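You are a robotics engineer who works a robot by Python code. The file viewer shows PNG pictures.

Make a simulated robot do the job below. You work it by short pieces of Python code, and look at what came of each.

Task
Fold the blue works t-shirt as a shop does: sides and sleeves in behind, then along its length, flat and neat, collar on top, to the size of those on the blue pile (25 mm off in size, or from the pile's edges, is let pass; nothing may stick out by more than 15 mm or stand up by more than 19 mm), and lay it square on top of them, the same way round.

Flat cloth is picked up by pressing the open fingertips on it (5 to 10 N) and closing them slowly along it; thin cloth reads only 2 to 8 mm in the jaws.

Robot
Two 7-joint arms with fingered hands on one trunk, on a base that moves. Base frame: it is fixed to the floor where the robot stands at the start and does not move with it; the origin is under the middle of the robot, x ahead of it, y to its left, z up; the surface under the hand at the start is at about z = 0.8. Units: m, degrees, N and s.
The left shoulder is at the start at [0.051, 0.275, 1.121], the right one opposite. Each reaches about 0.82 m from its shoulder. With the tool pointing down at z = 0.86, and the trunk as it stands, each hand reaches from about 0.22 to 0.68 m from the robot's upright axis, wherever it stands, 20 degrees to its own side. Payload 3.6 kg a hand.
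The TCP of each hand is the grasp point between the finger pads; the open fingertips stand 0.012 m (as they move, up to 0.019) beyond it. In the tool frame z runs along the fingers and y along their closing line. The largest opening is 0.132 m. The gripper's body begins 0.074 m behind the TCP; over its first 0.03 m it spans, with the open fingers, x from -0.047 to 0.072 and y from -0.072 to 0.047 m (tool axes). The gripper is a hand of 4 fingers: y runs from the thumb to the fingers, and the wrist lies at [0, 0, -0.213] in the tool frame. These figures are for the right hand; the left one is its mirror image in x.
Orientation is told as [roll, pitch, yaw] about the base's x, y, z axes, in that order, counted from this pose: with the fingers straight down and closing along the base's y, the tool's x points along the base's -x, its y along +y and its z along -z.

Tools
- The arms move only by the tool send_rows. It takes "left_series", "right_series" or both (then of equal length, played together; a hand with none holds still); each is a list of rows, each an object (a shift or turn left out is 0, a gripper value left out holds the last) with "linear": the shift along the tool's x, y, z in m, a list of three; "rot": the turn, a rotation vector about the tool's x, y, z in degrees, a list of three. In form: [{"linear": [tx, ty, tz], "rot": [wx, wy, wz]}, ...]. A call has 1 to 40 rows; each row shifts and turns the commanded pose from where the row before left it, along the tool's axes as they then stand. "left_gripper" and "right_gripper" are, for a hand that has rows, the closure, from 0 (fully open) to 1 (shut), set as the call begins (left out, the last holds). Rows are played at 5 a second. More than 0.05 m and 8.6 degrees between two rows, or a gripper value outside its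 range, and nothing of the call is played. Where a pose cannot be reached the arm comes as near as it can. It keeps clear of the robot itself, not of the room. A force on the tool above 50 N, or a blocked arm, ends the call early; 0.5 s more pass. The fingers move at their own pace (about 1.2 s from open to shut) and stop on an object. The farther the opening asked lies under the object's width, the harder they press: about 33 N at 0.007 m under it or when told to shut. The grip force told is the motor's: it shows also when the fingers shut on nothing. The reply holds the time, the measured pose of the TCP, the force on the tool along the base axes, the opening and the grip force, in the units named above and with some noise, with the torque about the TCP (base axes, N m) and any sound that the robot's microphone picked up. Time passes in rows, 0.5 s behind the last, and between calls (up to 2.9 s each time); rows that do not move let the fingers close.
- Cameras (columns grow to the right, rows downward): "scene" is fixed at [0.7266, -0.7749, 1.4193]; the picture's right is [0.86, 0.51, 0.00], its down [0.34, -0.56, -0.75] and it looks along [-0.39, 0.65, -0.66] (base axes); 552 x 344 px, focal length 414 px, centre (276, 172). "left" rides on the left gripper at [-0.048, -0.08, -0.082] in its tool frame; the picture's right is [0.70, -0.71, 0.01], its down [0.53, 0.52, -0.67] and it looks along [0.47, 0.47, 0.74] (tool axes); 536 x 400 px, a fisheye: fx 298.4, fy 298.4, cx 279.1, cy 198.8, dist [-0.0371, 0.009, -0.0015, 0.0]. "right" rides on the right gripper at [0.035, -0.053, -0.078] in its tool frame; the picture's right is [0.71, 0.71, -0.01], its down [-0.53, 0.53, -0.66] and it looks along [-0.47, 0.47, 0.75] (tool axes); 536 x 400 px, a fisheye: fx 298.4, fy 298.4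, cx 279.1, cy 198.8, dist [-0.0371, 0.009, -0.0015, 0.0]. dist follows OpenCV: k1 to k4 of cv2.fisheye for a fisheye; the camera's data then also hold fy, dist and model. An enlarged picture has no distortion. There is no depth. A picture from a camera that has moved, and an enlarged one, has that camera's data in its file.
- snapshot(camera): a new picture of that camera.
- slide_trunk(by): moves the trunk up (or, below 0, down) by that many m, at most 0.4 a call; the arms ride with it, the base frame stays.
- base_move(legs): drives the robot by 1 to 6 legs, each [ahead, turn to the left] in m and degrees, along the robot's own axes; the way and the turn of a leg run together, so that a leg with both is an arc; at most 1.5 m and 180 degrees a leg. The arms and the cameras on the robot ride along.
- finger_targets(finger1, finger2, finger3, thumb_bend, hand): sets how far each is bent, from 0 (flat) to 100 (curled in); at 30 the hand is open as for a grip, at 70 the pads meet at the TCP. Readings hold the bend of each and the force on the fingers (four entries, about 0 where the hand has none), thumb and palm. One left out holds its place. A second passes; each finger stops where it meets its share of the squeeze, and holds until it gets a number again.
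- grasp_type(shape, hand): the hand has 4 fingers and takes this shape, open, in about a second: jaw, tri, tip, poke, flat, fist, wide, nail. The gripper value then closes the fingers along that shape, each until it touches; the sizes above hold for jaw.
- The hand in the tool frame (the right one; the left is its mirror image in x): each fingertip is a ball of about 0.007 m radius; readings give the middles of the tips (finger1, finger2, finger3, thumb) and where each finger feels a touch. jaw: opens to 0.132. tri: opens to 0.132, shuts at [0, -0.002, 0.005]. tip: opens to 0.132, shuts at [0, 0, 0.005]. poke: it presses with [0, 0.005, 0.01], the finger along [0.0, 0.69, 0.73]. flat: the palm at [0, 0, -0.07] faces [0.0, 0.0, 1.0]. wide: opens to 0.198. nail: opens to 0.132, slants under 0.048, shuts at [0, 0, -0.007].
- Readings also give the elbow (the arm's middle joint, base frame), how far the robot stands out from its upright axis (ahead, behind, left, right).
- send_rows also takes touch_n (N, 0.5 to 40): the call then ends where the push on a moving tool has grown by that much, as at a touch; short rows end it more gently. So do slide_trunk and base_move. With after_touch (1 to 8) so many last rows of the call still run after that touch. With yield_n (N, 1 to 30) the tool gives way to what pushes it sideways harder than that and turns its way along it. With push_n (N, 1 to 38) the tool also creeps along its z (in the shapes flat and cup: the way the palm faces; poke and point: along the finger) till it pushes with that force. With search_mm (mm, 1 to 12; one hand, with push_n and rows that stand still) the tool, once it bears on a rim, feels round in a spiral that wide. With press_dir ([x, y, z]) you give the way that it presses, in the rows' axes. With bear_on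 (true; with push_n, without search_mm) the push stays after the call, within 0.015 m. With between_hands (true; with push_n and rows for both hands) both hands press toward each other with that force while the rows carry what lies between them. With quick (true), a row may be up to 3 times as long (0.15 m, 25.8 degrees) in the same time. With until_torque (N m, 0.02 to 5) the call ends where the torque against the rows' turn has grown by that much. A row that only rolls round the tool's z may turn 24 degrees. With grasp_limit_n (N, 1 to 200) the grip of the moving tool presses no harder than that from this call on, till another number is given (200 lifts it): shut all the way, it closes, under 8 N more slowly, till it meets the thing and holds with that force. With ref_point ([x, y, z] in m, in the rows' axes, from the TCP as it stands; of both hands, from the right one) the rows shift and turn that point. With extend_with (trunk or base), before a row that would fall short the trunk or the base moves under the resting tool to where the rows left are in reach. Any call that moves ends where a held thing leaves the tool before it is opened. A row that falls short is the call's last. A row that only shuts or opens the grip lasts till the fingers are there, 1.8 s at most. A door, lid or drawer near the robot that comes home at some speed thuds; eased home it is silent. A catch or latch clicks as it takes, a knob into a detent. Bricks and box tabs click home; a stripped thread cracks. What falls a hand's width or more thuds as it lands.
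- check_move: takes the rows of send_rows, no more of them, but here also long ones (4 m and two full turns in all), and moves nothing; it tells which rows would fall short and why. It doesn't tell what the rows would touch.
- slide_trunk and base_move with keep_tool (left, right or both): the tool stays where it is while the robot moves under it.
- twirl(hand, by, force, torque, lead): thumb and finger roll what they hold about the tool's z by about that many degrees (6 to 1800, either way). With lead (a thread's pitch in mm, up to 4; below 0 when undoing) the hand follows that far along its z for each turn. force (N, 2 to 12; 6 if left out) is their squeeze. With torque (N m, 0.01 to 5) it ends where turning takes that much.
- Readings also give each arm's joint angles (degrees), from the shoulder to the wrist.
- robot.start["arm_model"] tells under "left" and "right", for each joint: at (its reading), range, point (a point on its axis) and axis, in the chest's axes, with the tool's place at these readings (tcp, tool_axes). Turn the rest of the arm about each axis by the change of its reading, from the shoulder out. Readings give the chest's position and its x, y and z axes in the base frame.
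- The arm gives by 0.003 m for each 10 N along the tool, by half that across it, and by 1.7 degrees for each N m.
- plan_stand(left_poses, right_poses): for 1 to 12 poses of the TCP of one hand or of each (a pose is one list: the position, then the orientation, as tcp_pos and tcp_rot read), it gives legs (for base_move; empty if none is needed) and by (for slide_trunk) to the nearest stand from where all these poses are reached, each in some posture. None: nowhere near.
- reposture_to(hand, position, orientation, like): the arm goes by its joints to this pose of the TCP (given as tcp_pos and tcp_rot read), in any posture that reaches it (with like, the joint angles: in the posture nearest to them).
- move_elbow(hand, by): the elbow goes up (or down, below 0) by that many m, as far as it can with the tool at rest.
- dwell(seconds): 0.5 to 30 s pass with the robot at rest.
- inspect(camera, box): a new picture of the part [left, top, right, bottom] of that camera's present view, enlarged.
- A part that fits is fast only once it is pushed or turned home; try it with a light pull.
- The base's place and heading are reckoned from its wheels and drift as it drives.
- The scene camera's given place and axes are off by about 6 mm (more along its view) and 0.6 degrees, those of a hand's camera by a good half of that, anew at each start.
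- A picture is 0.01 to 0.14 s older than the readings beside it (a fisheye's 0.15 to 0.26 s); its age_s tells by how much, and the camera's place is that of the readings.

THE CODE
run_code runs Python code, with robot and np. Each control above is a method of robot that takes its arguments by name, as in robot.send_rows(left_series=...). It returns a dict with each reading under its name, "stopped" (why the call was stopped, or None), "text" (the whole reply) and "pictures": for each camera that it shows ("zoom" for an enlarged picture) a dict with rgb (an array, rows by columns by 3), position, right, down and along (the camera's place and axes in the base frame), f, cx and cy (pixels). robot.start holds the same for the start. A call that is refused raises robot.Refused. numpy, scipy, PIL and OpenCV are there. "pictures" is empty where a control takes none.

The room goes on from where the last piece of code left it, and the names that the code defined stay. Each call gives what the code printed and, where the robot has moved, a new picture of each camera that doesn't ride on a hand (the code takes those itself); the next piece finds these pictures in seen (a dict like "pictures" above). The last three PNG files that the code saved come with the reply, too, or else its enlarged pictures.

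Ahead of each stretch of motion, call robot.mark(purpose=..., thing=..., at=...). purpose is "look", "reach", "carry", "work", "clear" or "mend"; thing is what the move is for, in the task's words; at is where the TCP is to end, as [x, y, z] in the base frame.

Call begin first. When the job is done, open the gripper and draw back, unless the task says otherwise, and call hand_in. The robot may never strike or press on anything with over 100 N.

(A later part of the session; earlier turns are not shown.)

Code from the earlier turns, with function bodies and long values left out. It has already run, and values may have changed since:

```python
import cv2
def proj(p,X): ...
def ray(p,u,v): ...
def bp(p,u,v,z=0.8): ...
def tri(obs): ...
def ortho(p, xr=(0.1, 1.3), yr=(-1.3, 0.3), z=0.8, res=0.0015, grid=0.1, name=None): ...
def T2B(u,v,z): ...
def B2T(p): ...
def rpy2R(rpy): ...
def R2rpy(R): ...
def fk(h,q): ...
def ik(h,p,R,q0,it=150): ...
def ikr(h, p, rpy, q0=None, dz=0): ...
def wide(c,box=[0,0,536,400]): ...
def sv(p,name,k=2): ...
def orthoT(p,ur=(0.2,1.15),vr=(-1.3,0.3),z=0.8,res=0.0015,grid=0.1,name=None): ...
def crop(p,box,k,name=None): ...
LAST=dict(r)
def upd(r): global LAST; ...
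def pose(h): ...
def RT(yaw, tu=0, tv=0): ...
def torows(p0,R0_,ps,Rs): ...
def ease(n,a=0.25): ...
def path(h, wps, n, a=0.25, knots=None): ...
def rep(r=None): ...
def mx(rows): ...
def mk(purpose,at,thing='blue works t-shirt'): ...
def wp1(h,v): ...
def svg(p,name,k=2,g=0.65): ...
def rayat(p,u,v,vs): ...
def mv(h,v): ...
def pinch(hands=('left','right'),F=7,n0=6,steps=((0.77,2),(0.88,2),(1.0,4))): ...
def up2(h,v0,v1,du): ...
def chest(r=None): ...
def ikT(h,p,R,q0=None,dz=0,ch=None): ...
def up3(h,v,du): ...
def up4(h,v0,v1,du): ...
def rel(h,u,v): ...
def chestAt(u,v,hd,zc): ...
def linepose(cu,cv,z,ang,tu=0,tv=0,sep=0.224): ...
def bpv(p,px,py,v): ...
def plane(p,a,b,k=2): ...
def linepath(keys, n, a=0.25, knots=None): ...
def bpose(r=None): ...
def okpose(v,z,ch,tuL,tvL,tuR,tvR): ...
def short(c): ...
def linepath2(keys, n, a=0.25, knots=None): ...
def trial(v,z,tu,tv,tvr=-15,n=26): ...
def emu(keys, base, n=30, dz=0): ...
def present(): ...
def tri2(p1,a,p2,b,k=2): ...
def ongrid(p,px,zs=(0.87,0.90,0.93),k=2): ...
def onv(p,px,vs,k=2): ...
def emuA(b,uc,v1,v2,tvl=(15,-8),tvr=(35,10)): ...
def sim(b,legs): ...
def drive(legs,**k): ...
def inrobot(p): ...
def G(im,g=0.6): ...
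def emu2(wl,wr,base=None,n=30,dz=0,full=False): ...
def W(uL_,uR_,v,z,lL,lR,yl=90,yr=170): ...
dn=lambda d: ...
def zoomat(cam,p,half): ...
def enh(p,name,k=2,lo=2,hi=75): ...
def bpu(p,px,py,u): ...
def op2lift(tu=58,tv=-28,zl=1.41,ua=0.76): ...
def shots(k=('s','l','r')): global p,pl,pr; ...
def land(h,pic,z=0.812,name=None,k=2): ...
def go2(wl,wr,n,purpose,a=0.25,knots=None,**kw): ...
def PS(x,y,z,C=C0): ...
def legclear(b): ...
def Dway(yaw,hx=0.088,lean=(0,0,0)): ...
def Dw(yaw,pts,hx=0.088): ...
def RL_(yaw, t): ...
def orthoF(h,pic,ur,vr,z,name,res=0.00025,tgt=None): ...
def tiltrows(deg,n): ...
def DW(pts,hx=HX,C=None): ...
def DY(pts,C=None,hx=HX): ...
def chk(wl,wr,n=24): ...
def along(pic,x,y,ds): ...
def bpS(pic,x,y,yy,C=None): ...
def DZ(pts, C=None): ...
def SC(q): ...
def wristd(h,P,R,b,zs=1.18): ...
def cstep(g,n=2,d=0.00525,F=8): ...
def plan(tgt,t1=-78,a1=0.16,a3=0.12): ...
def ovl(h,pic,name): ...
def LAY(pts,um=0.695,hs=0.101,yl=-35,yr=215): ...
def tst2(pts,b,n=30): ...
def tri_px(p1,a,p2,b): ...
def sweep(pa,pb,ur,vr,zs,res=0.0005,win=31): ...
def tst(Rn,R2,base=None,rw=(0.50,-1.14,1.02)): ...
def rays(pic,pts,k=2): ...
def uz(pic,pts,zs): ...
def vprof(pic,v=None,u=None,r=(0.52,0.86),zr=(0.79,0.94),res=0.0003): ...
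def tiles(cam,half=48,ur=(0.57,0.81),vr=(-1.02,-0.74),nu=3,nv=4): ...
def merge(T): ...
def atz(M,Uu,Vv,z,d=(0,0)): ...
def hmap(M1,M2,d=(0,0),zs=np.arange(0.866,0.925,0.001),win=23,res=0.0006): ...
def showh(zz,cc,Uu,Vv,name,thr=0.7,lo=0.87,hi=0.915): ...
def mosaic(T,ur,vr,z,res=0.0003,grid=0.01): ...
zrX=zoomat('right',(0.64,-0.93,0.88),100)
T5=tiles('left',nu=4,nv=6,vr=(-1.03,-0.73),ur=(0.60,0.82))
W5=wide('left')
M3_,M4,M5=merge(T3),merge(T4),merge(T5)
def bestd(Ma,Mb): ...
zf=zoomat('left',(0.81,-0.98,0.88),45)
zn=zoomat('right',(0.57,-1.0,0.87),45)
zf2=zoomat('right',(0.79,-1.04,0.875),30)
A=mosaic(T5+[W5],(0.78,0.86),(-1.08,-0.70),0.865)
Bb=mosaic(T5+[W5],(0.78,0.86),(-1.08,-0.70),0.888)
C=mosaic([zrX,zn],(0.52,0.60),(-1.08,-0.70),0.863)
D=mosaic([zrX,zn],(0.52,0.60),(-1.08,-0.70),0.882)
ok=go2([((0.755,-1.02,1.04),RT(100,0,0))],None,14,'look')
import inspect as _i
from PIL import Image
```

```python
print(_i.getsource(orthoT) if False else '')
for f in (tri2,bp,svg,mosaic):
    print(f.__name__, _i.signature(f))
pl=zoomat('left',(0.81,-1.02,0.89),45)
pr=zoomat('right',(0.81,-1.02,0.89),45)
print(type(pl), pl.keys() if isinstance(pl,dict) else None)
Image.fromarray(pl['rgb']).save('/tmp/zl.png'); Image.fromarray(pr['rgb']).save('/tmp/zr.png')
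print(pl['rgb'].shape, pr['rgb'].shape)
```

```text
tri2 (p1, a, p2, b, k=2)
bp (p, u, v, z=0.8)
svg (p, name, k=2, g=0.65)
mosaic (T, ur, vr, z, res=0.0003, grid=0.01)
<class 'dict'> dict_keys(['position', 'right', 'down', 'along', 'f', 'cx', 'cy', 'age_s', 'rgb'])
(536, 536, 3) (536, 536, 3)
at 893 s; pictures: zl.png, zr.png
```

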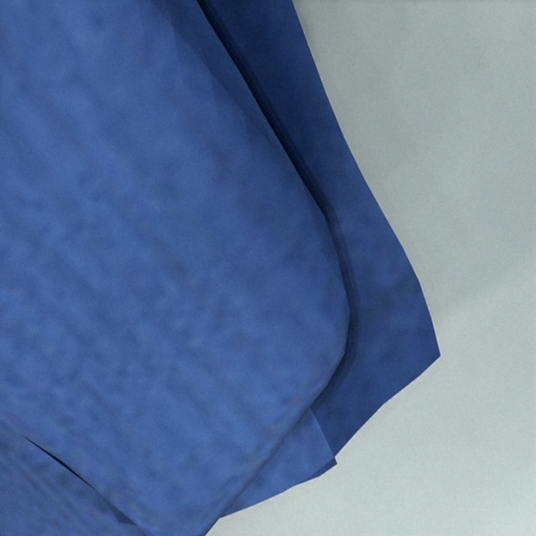

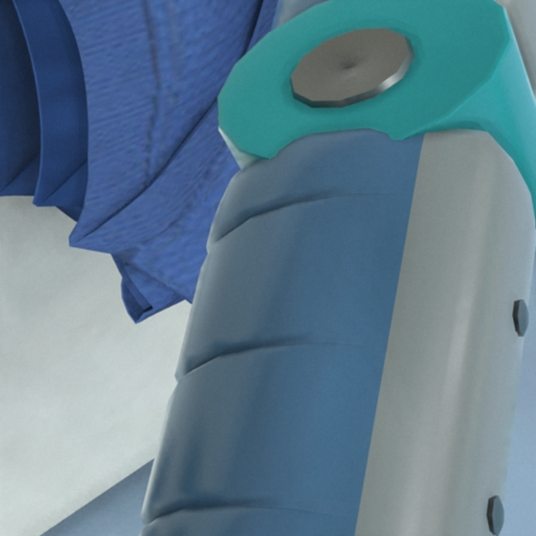

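```python
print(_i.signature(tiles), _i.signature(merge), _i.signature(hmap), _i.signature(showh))
import dis
try:
    T=tiles('left')
except Exception as e:
    print('err',e)
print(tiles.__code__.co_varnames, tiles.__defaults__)
```

```text
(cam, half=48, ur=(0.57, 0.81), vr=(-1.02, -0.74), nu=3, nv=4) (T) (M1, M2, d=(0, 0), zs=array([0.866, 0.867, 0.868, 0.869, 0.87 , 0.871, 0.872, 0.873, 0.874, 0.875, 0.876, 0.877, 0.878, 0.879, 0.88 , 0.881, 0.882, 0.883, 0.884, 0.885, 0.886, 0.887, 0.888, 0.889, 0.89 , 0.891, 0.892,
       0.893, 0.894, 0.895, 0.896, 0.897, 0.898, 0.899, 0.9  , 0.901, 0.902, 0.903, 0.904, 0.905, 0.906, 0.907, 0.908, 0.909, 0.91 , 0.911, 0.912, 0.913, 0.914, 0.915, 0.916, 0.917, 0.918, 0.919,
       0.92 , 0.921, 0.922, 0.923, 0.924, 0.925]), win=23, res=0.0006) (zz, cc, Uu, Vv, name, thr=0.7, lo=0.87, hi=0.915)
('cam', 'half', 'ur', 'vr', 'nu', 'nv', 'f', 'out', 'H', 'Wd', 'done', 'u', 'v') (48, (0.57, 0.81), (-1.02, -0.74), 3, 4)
at 893 s; pictures: 1858_zoom.png, 1859_zoom.png, 1860_zoom.png
```

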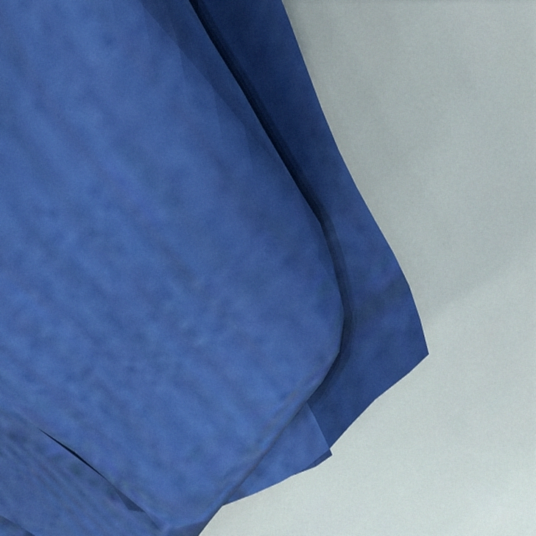

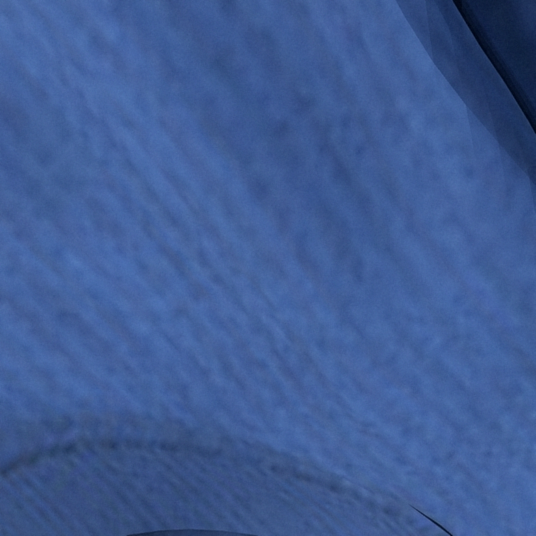

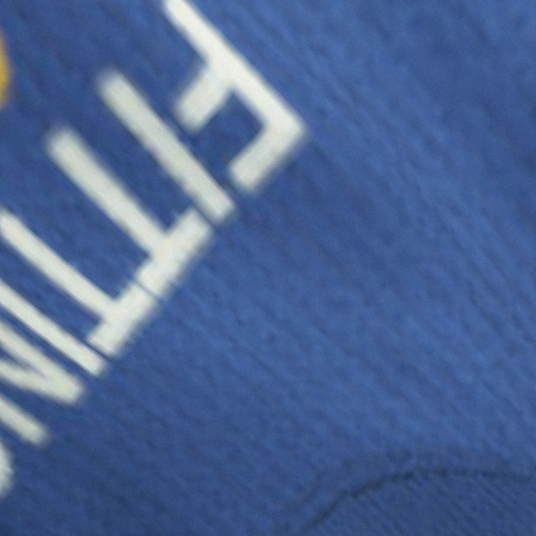

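```python
m=mosaic(T,(0.52,0.86),(-1.09,-0.82),0.888,res=0.0003,grid=0.01)
print(type(m))
if isinstance(m,np.ndarray): Image.fromarray(m.astype(np.uint8)).save('/tmp/mos.png')
elif hasattr(m,'save'): m.save('/tmp/mos.png')
```

```text
<class 'numpy.ndarray'>
at 893 s; pictures: mos.png
```

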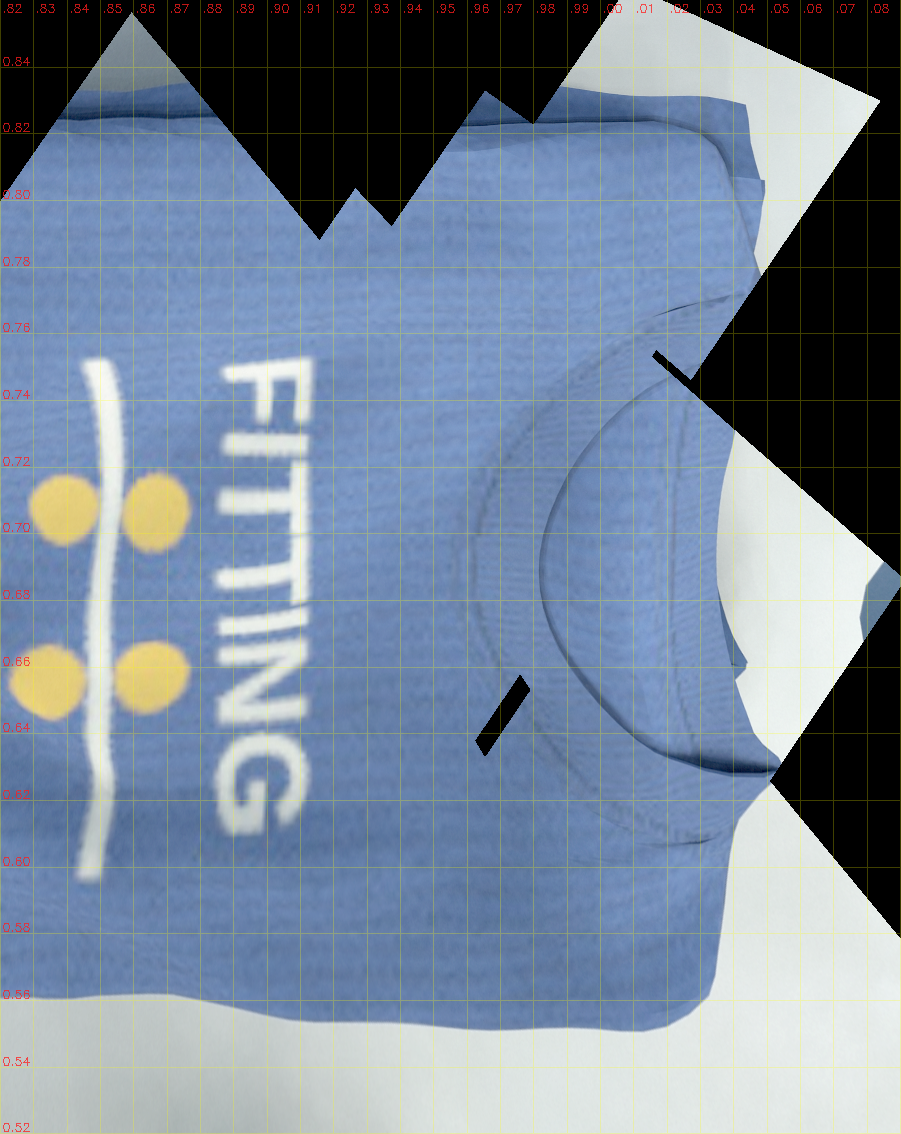

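```python
pl=zoomat('left',(0.815,-1.04,0.885),34)
pr=zoomat('right',(0.815,-1.045,0.88),34)
svg(pl,'/tmp/zl.png'); svg(pr,'/tmp/zr.png')
print(B2T(pl['position']),B2T(pr['position']))
```

```text
[ 0.84055793 -0.96566471  1.1128    ] [ 0.41416846 -1.21597929  1.1286    ]
at 893 s; pictures: zl.png, zr.png
```

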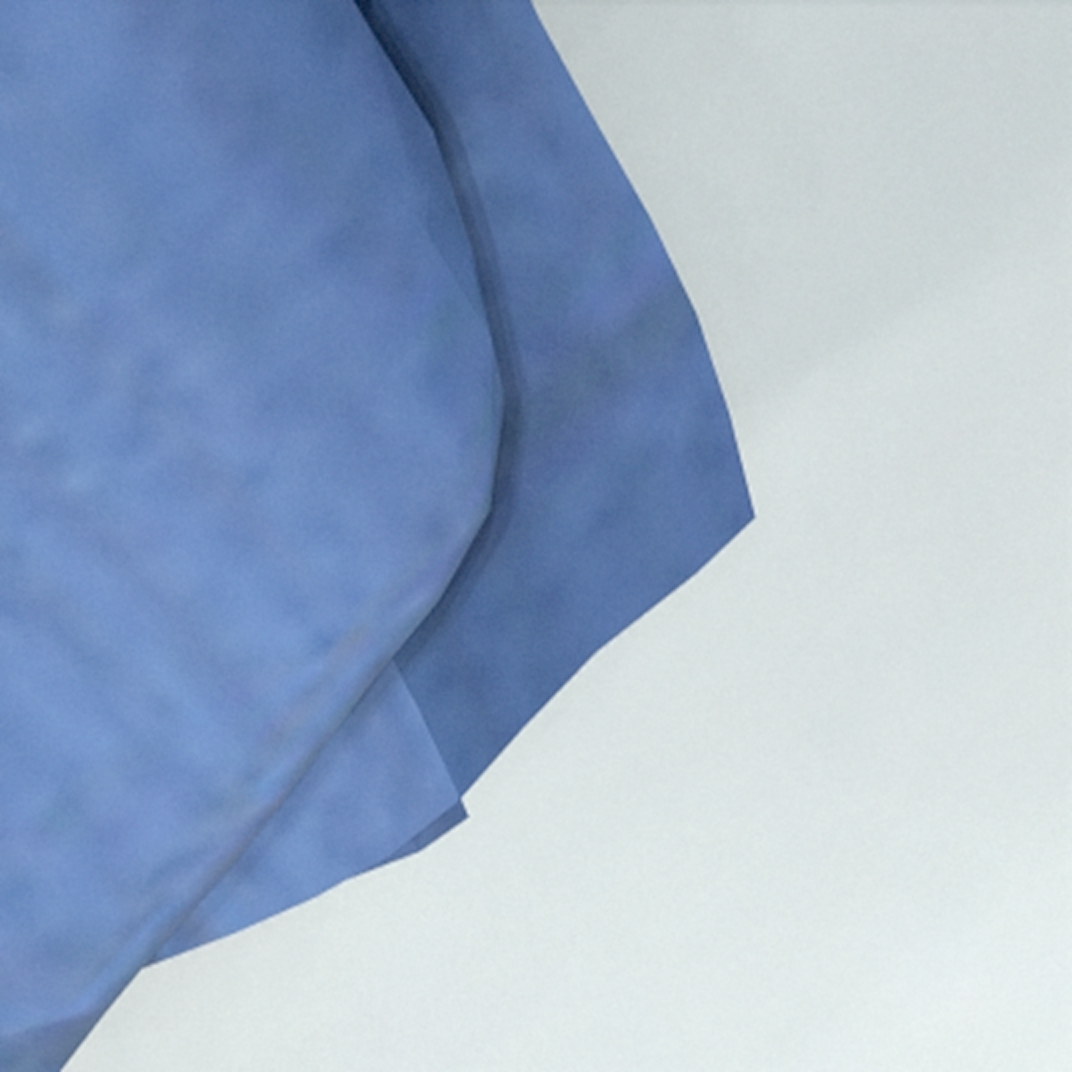

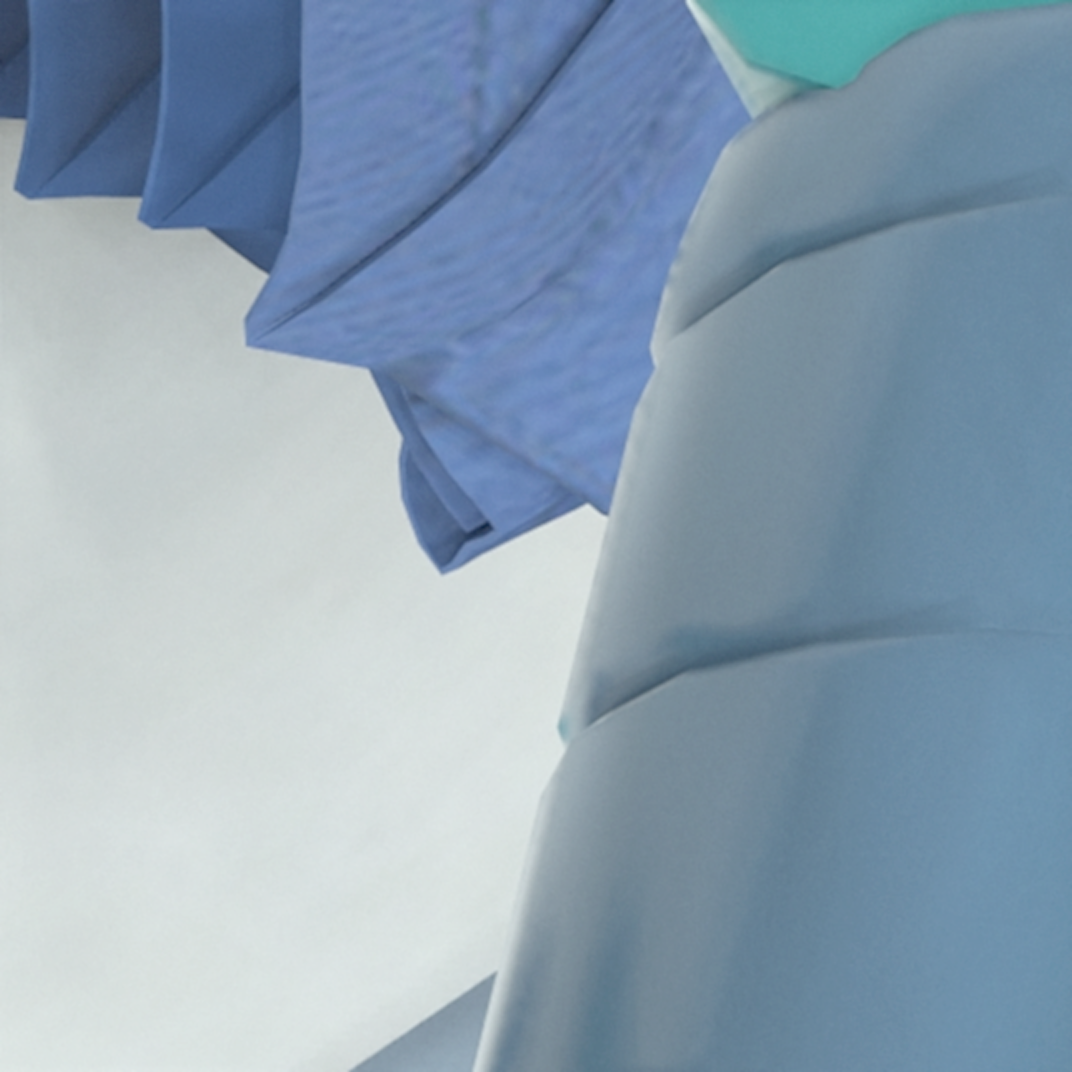

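```python
print('outer',tri2(pl,(754,517),pr,(443,573)))
print('inner',tri2(pl,(468,817),pr,(493,528)))
for z in (0.870,0.875,0.88,0.885):
    print(z,'hem',np.round(B2T(bp(pl,377,258.5,z)),4))
for z in (0.885,0.89,0.895):
    print(z,[tuple(np.round(B2T(bp(pl,a/2,b/2,z))[:2],4)) for a,b in ((435,130),(480,290),(500,400),(490,510),(430,612),(140,970))])
```

```text
outer (array([ 0.827, -1.047,  0.872]), np.float64(0.005))
inner (array([ 0.804, -1.048,  0.885]), np.float64(0.005))
0.87 hem [ 0.8278 -1.0499  0.87  ]
0.875 hem [ 0.8281 -1.0482  0.875 ]
0.88 hem [ 0.8283 -1.0464  0.88  ]
0.885 hem [ 0.8286 -1.0447  0.885 ]
0.885 [(np.float64(0.8237), np.float64(-1.0167)), (np.float64(0.8216), np.float64(-1.0251)), (np.float64(0.8196), np.float64(-1.0308)), (np.float64(0.816), np.float64(-1.0356)), (np.float64(0.8101), np.float64(-1.0387)), (np.float64(0.7833), np.float64(-1.0473))]
0.89 [(np.float64(0.8241), np.float64(-1.0156)), (np.float64(0.822), np.float64(-1.0238)), (np.float64(0.82), np.float64(-1.0293)), (np.float64(0.8166), np.float64(-1.0341)), (np.float64(0.8108), np.float64(-1.037)), (np.float64(0.7846), np.float64(-1.0455))]
0.895 [(np.float64(0.8245), np.float64(-1.0145)), (np.float64(0.8224), np.float64(-1.0225)), (np.float64(0.8205), np.float64(-1.0279)), (np.float64(0.8171), np.float64(-1.0326)), (np.float64(0.8114), np.float64(-1.0354)), (np.float64(0.7858), np.float64(-1.0437))]
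at 893 s; pictures: none, as the robot has not moved
```

```python
Rl=RT(90,-5,8)
r=go2([((0.797,-1.016,0.965),RT(93,-4,6)),((0.805,-1.015,0.917),Rl)],None,7,'mend',left_gripper=0.78)
rep()
print({k:v for k,v in LAST.items() if k not in('pictures','text')} if isinstance(LAST,dict) else LAST)
pw=wide('left'); svg(pw,'/tmp/w.png')
```

```text
7 [(0.025, 3.0)] OK
t 895.1 stopped None
left [ 0.8057 -1.0149  0.9173] rot [5.1, -7.8, 82.0] F [-0.1 -0.3  0. ] open 0.0293 grip 0.0 q [ 84.  40. -82.  45. -82.  91.  62.]
right [ 0.4968 -1.2156  1.0303] rot [8.3, 16.5, -85.1] F [-0.1  0.1  0.3] open 0.0296 grip 0.1 q [  87.   33.  -61.   76.  -77.   90. -171.]
t 895.1 stopped None
left [ 0.8057 -1.0149  0.9173] rot [5.1, -7.8, 82.0] F [-0.1 -0.3  0. ] open 0.0293 grip 0.0 q [ 84.  40. -82.  45. -82.  91.  62.]
right [ 0.4968 -1.2156  1.0303] rot [8.3, 16.5, -85.1] F [-0.1  0.1  0.3] open 0.0296 grip 0.1 q [  87.   33.  -61.   76.  -77.   90. -171.]
{'stopped': None, 't': 895.1, 'left_tcp_pos': [0.6721, -1.1079, 0.9173], 'left_tcp_rot': [5.1, -7.8, 82.0], 'left_ft_force': [-0.1, -0.3, 0.0], 'left_torque': [0.04, -0.02, 0.0], 'left_opening': 0.0293, 'left_grip_force': 0.0, 'left_shape': 'tip', 'left_bend': [6.0, 62.0, 5.0, 61.0], 'left_finger forces': [0.0, 0.0, 0.1, 0.1, 0.0, 0.1], 'left_fingertips': [[-0.0958, 0.0005, -0.0093], [-0.0004, 0.0213, 0.005], [0.0973, 0.0001, -0.0093], [0.0003, -0.0206, 0.0051]], 'left_joint angles': [83.6, 40.0, -82.1, 44.7, -81.7, 91.2, 61.7], 'left_elbow': [0.5579, -0.8811, 1.1661], 'right_tcp_pos': [0.3405, -1.2683, 1.0303], 'right_tcp_rot': [8.3, 16.5, -85.1], 'right_ft_force': [-0.1, 0.1, 0.3], 'right_torque': [0.07, -0.03, -0.01], 'right_opening': 0.0296, 'right_grip_force': 0.1, 'right_shape': 'tip', 'right_bend': [11.0, 61.0, 7.0, 61.0], 'right_finger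 forces': [0.0, 0.0, 0.0, 0.0, 0.0, 0.0], 'right_fingertips': [[0.09, 0.0001, -0.0039], [-0.0003, 0.0213, 0.0046], [-0.0959, -0.0004, -0.0089], [-0.0002, -0.0206, 0.0054]], 'right_joint angles': [86.9, 33.0, -61.3, 76.4, -77.1, 90.1, -170.8], 'right_elbow': [0.0309, -1.3571, 1.1819], "left joints allow a turn about the tool's z of": [230.0, -110.0], 'trunk travel left (down, up)': [-0.434, 0.242], 'robot x, y, heading': [0.0461, -0.8723, -48.8], 'stands out': [0.67, 0.26, 0.44, 0.41], 'chest position': [0.054, -0.8754, 1.1562], 'chest axes': [[0.6589, -0.7517, -0.0269], [0.752, 0.6592, -0.0001], [0.0179, -0.0202, 0.9996]], 'stops so far': 1}
at 895 s; pictures: scene, w.png
```

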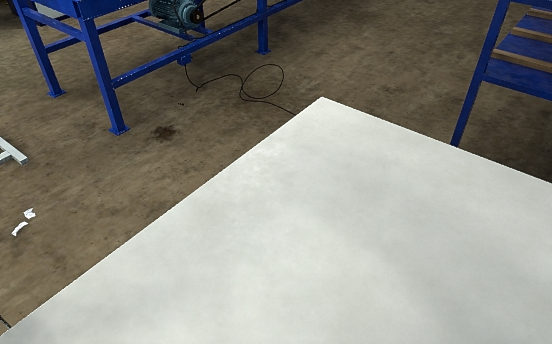

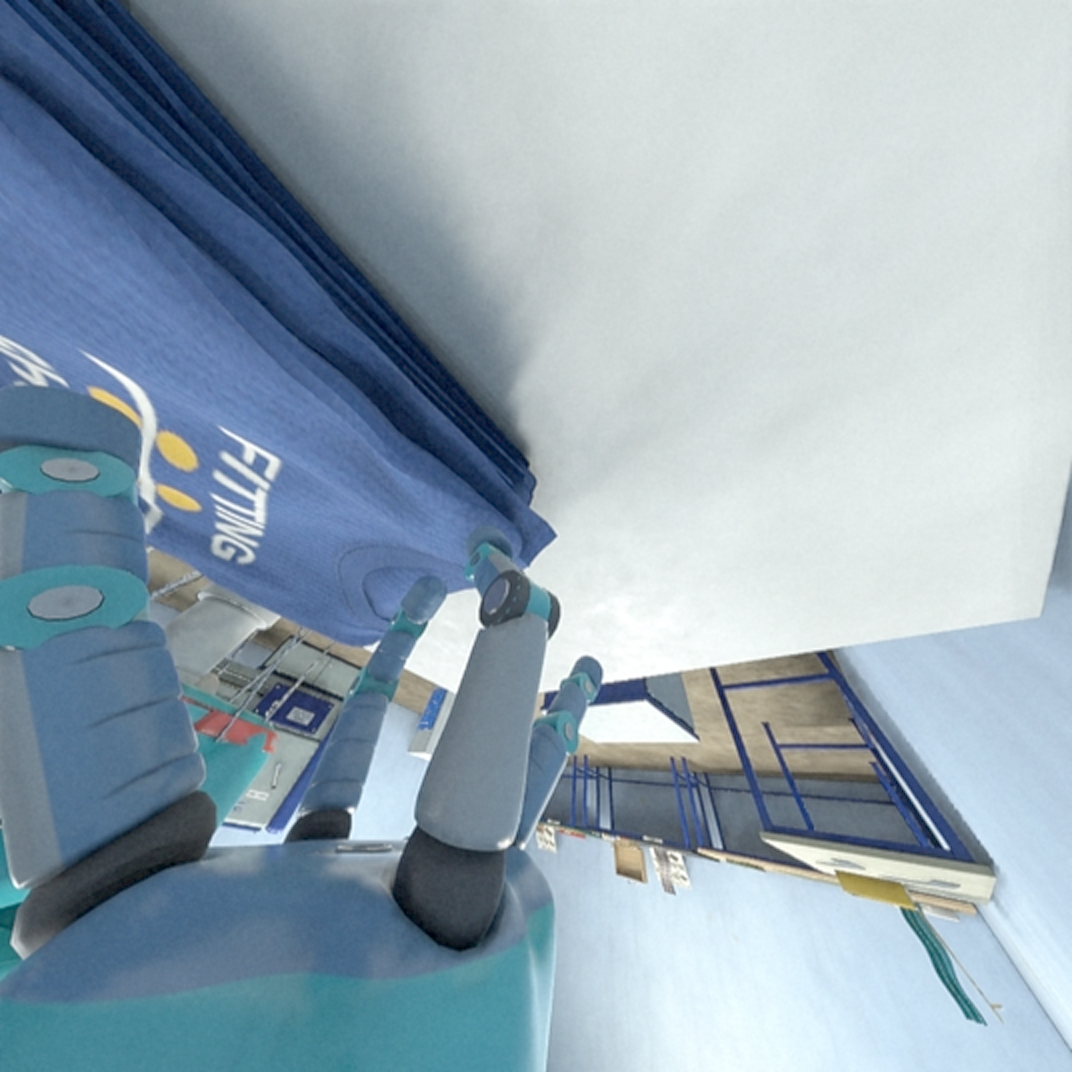

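```python
pl2=zoomat('left',(0.822,-1.02,0.882),55)
svg(pl2,'/tmp/zl2.png')
print(B2T(pl2['position']))
```

```text
[ 0.90323279 -0.98465925  0.9873    ]
at 895 s; pictures: zl2.png
```

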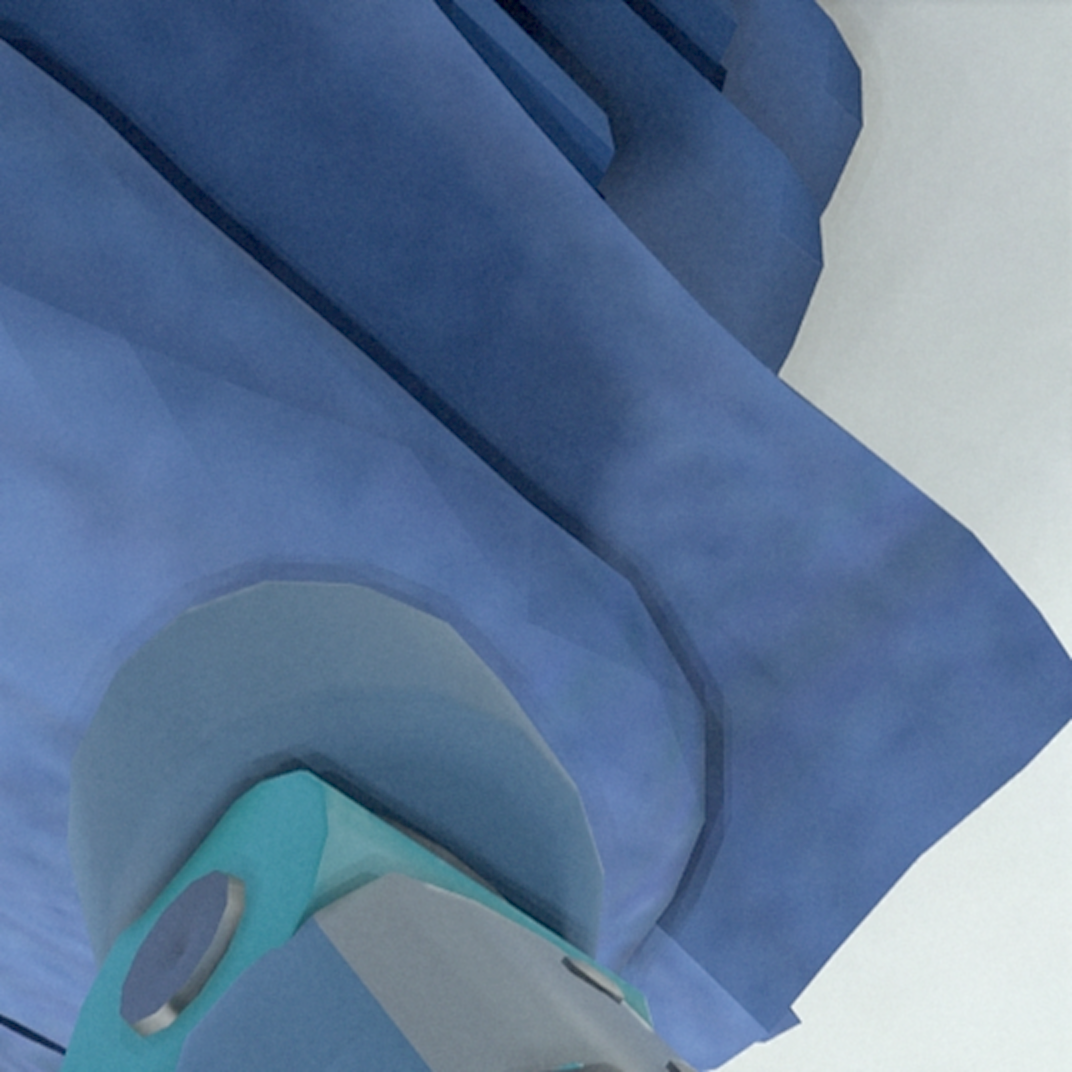

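```python
for n_,a,b in (('inner',(468,817),(801,1022)),('outer',(754,517),(1088,700)),('e1',(435,130),(628,580)),('e2',(480,290),(702,705)),('e3',(500,400),(703,820)),('e4',(490,510),(660,925)),('hemedge',(695,310),(972,530)),('inner2',(459,798),(766,1040))):
    print(n_,tri2(pl,a,pl2,b))
# finger tips in table frame at the planned grip
p,R=pose('left')
for nm,t in zip(('f1','f2','f3','th'),LAST['left_fingertips']):
    print(nm,np.round(B2T(p+R@np.array(t)),4))
```

```text
inner (array([ 0.805, -1.053,  0.878]), np.float64(0.0))
outer (array([ 0.828, -1.051,  0.867]), np.float64(0.0))
e1 (array([ 0.824, -1.02 ,  0.883]), np.float64(0.006))
e2 (array([ 0.822, -1.028,  0.884]), np.float64(0.005))
e3 (array([ 0.82 , -1.032,  0.889]), np.float64(0.004))
e4 (array([ 0.817, -1.034,  0.893]), np.float64(0.002))
hemedge (array([ 0.83 , -1.038,  0.867]), np.float64(0.0))
inner2 (array([ 0.805, -1.051,  0.882]), np.float64(0.0))
f1 [ 0.8079 -0.9213  0.9396]
f2 [ 0.784  -1.0137  0.9145]
f3 [ 0.8046 -1.1126  0.9132]
th [ 0.8257 -1.0146  0.9103]
at 895 s; pictures: none, as the robot has not moved
```

```python
r=go2([((0.808,-1.015,0.900),Rl),((0.808,-1.015,0.887),Rl)],None,4,'mend')
r=go2([((0.808,-1.015,0.888),Rl)],None,1,'mend',left_gripper=0.88)
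r=go2([((0.808,-1.015,0.890),Rl)],None,2,'mend',left_gripper=1.0)
print(LAST['left_finger forces'],LAST['left_fingertips'])
pl3=zoomat('left',(0.815,-1.02,0.882),80); svg(pl3,'/tmp/zl3.png')
```

```text
4 [(0.01, 0.1)] OK
t 896.4 stopped None
left [ 0.8083 -1.0151  0.887 ] rot [4.7, -8.1, 82.1] F [-0.1 -0.2  0.1] open 0.0293 grip 0.0 q [ 81.  38. -83.  41. -83.  89.  60.]
right [ 0.4968 -1.2157  1.0302] rot [8.3, 16.5, -85.1] F [0.  0.  0.3] open 0.0296 grip 0.0 q [  87.   33.  -61.   76.  -77.   90. -171.]
1 [(0.001, 0.4)] OK
t 897.0 stopped None
left [ 0.8082 -1.0149  0.8882] rot [5.2, -7.8, 82.0] F [-0.2  0.2 -0.1] open 0.0205 grip 27.6 q [ 81.  38. -82.  41. -82.  89.  60.]
right [ 0.4968 -1.2157  1.0302] rot [8.3, 16.5, -85.1] F [-0.1 -0.   0.4] open 0.0296 grip 0.1 q [  87.   33.  -61.   76.  -77.   90. -171.]
2 [(0.001, 0.1)] OK
t 898.4 stopped None
left [ 0.8078 -1.0151  0.8898] rot [5.2, -7.8, 82.0] F [-0.1  0.2  0. ] open 0.0137 grip 32.1 q [ 81.  38. -82.  41. -82.  89.  60.]
right [ 0.4968 -1.2157  1.0302] rot [8.3, 16.5, -85.1] F [0.  0.  0.2] open 0.0296 grip 0.1 q [  87.   33.  -61.   76.  -77.   90. -171.]
[0.0, 0.1, 0.0, 0.0, 0.0, 0.0] [[-0.0765, 0.0002, 0.0041], [0.0006, 0.0063, 0.0012], [0.0775, 0.0005, 0.003], [0.0005, -0.0083, 0.0029]]
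at 898 s; pictures: scene, zl3.png
```

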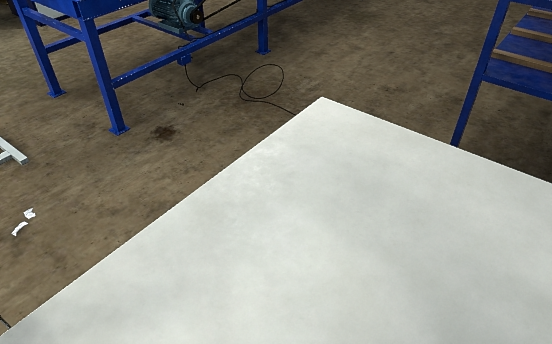

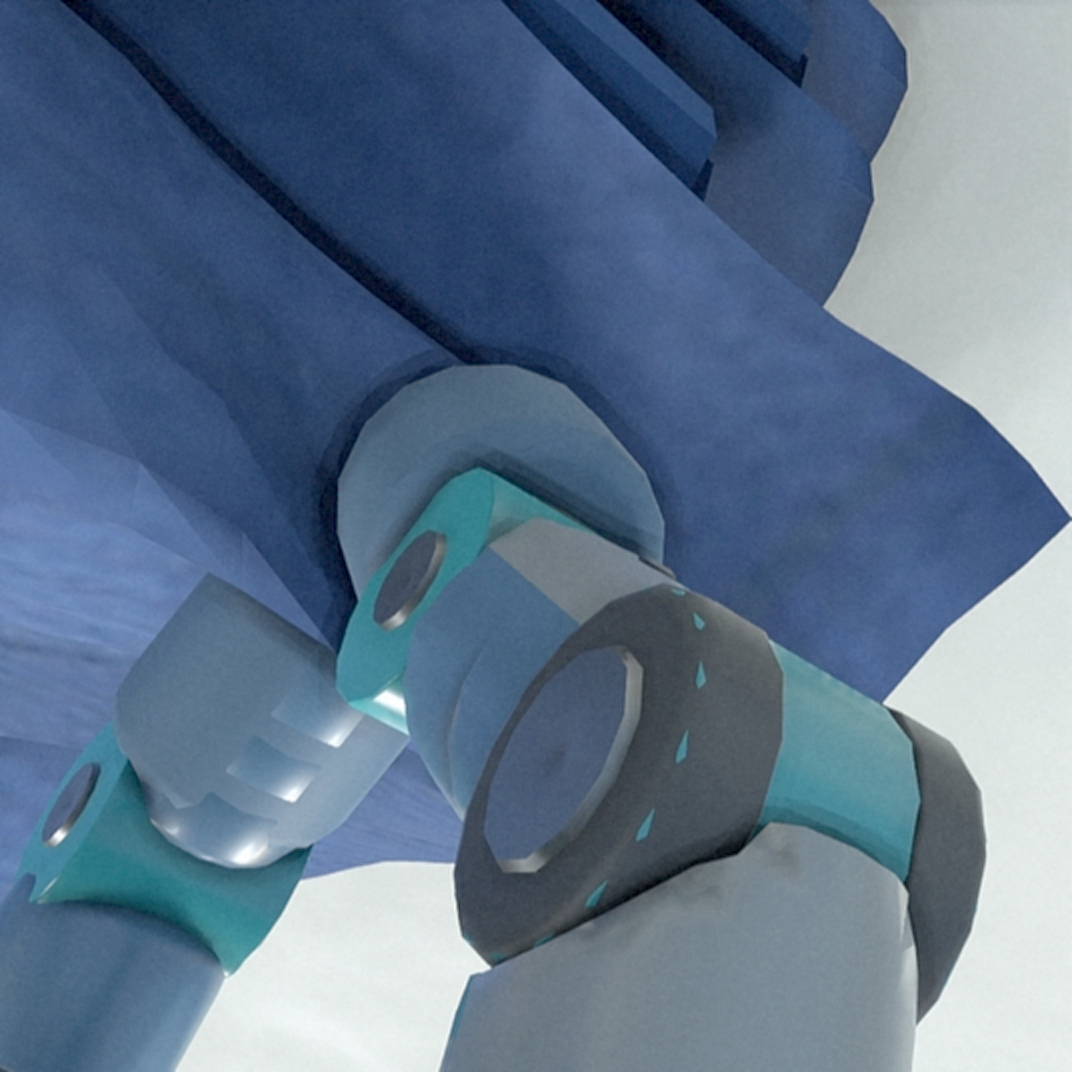

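```python
r=go2([((0.809,-1.016,0.906),Rl)],None,3,'mend')
pl4=zoomat('left',(0.815,-1.02,0.885),95); svg(pl4,'/tmp/zl4.png')
pr4=zoomat('right',(0.80,-1.045,0.885),40); svg(pr4,'/tmp/zr4.png')
```

```text
3 [(0.007, 0.1)] OK
t 899.4 stopped None
left [ 0.8089 -1.0156  0.9059] rot [4.8, -8.2, 82.5] F [-0.5 -0.1 -0.5] open 0.0137 grip 33.2 q [ 83.  38. -82.  42. -82.  90.  61.]
right [ 0.4968 -1.2157  1.0303] rot [8.3, 16.5, -85.1] F [ 0.  -0.1  0.2] open 0.0296 grip 0.2 q [  87.   33.  -61.   76.  -77.   90. -171.]
at 900 s; pictures: scene, zl4.png, zr4.png
```

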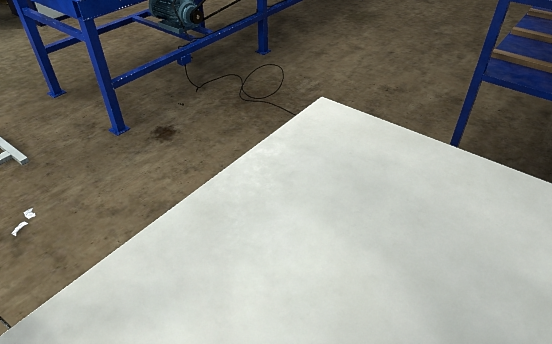

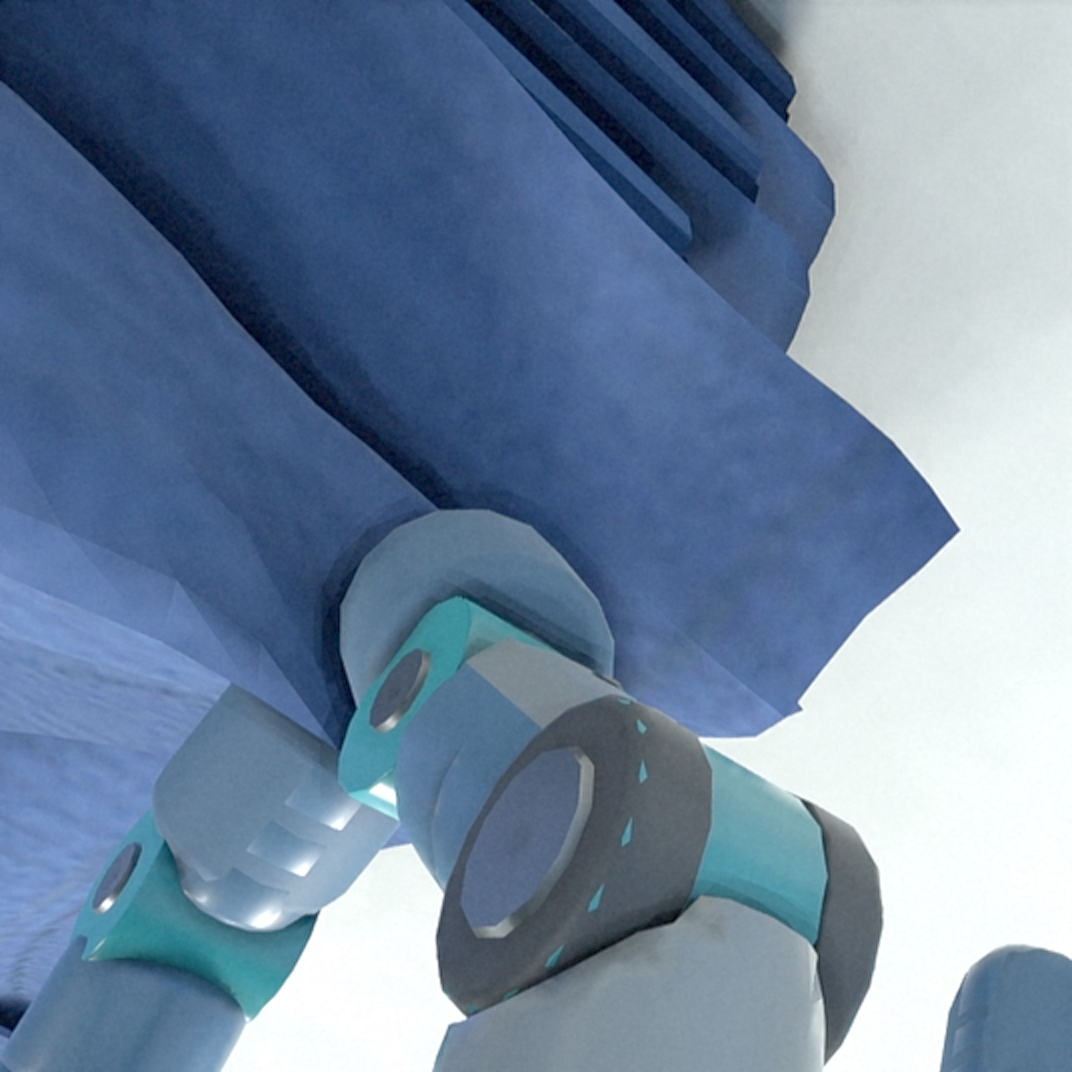

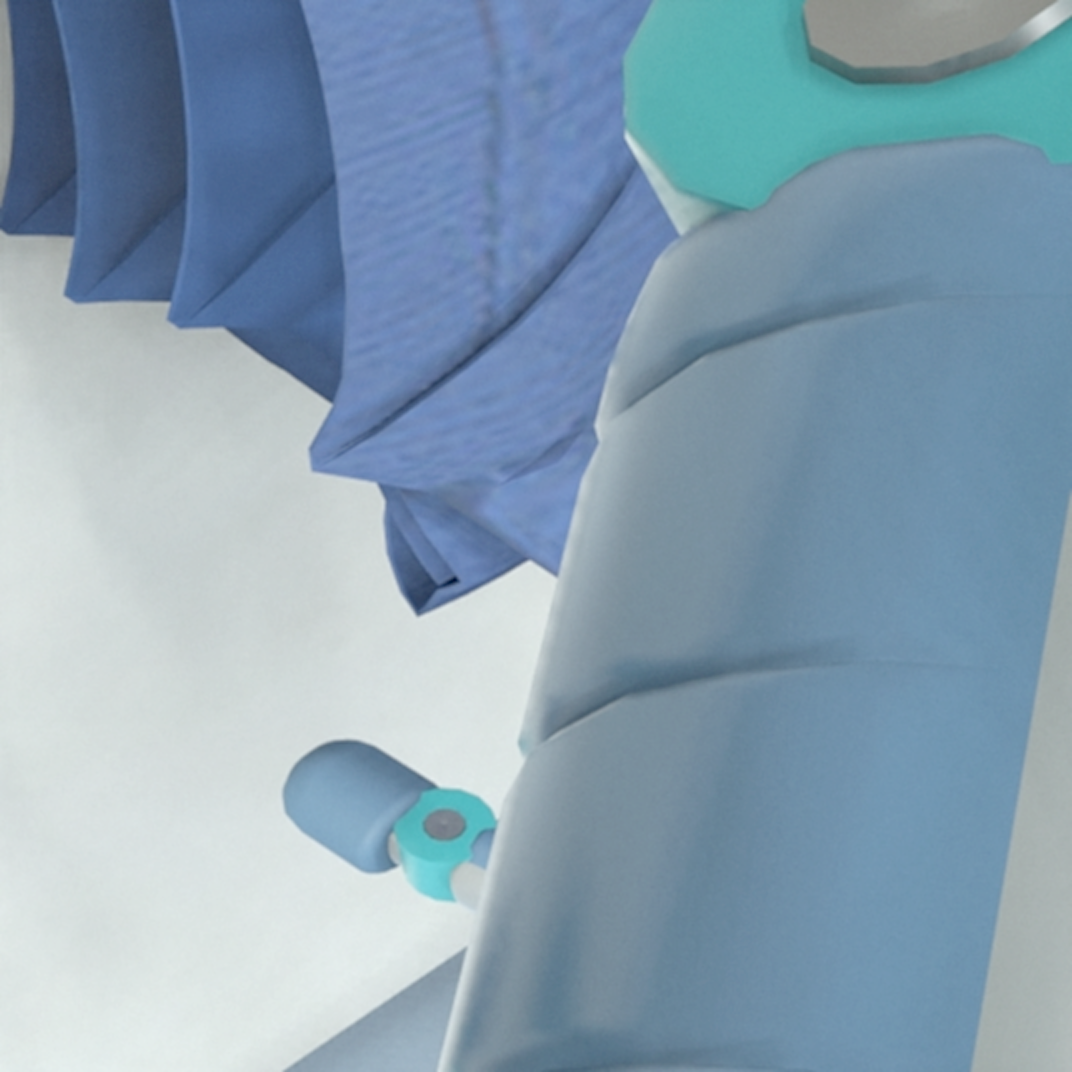

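```python
print(np.round(B2T(bp(pl4,958/2,530/2,0.867)),4), np.round(B2T(bp(pl4,803/2,710/2,0.878)),4))
print(tri2(pl4,(958,530),pl,(754,517)), tri2(pl4,(958,530),pr4,(420,614)))
print(tri2(pl4,(803,710),pr4,(458,582)))
```

```text
[ 0.8288 -1.0508  0.867 ] [ 0.8058 -1.0537  0.878 ]
(array([ 0.828, -1.052,  0.865]), np.float64(0.0)) (array([ 0.83 , -1.046,  0.87 ]), np.float64(0.006))
(array([ 0.809, -1.048,  0.882]), np.float64(0.006))
at 900 s; pictures: none, as the robot has not moved
```

```python
r=go2([((0.811,-1.024,0.904),Rl),((0.811,-1.0245,0.891),Rl)],None,5,'mend')
pl5=zoomat('left',(0.815,-1.02,0.885),95); svg(pl5,'/tmp/zl5.png')
r=go2([((0.818,-1.0245,0.892),Rl)],None,2,'clear',left_gripper=0.80)
r=go2([((0.820,-1.024,0.915),Rl),((0.795,-1.022,0.975),RT(95,-2,4)),((0.757,-1.021,1.038),RT(100,0,0))],None,8,'clear')
pw=wide('left'); svg(pw,'/tmp/w.png')
```

```text
5 [(0.007, 0.3)] OK
t 900.9 stopped None
left [ 0.8113 -1.024   0.8911] rot [5.3, -8.1, 82.0] F [-0.7  0.4 -0.2] open 0.0137 grip 32.5 q [ 82.  34. -83.  34. -82.  90.  56.]
right [ 0.4969 -1.2156  1.0302] rot [8.3, 16.5, -85.1] F [-0.1  0.1  0.2] open 0.0296 grip 0.1 q [  87.   33.  -61.   76.  -77.   90. -171.]
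2 [(0.003, 0.1)] OK
t 902.0 stopped None
left [ 0.8183 -1.0246  0.8922] rot [5.1, -7.8, 82.1] F [-0.   0.3 -0.3] open 0.027 grip 0.1 q [ 82.  32. -83.  29. -82.  90.  54.]
right [ 0.4968 -1.2157  1.0302] rot [8.3, 16.5, -85.1] F [-0.1  0.1  0.3] open 0.0296 grip 0.0 q [  87.   33.  -61.   76.  -77.   90. -171.]
8 [(0.028, 3.0)] OK
t 904.1 stopped None
left [ 0.7551 -1.0221  1.0374] rot [-0.3, 0.0, 92.8] F [-0.5  0.1 -0.1] open 0.0258 grip 0.1 q [ 92.  55. -78.  74. -80.  92.  91.]
right [ 0.4969 -1.2158  1.0301] rot [8.3, 16.5, -85.1] F [-0.2 -0.   0.2] open 0.0296 grip 0.0 q [  87.   33.  -61.   76.  -77.   90. -171.]
at 904 s; pictures: scene, zl5.png, w.png
```

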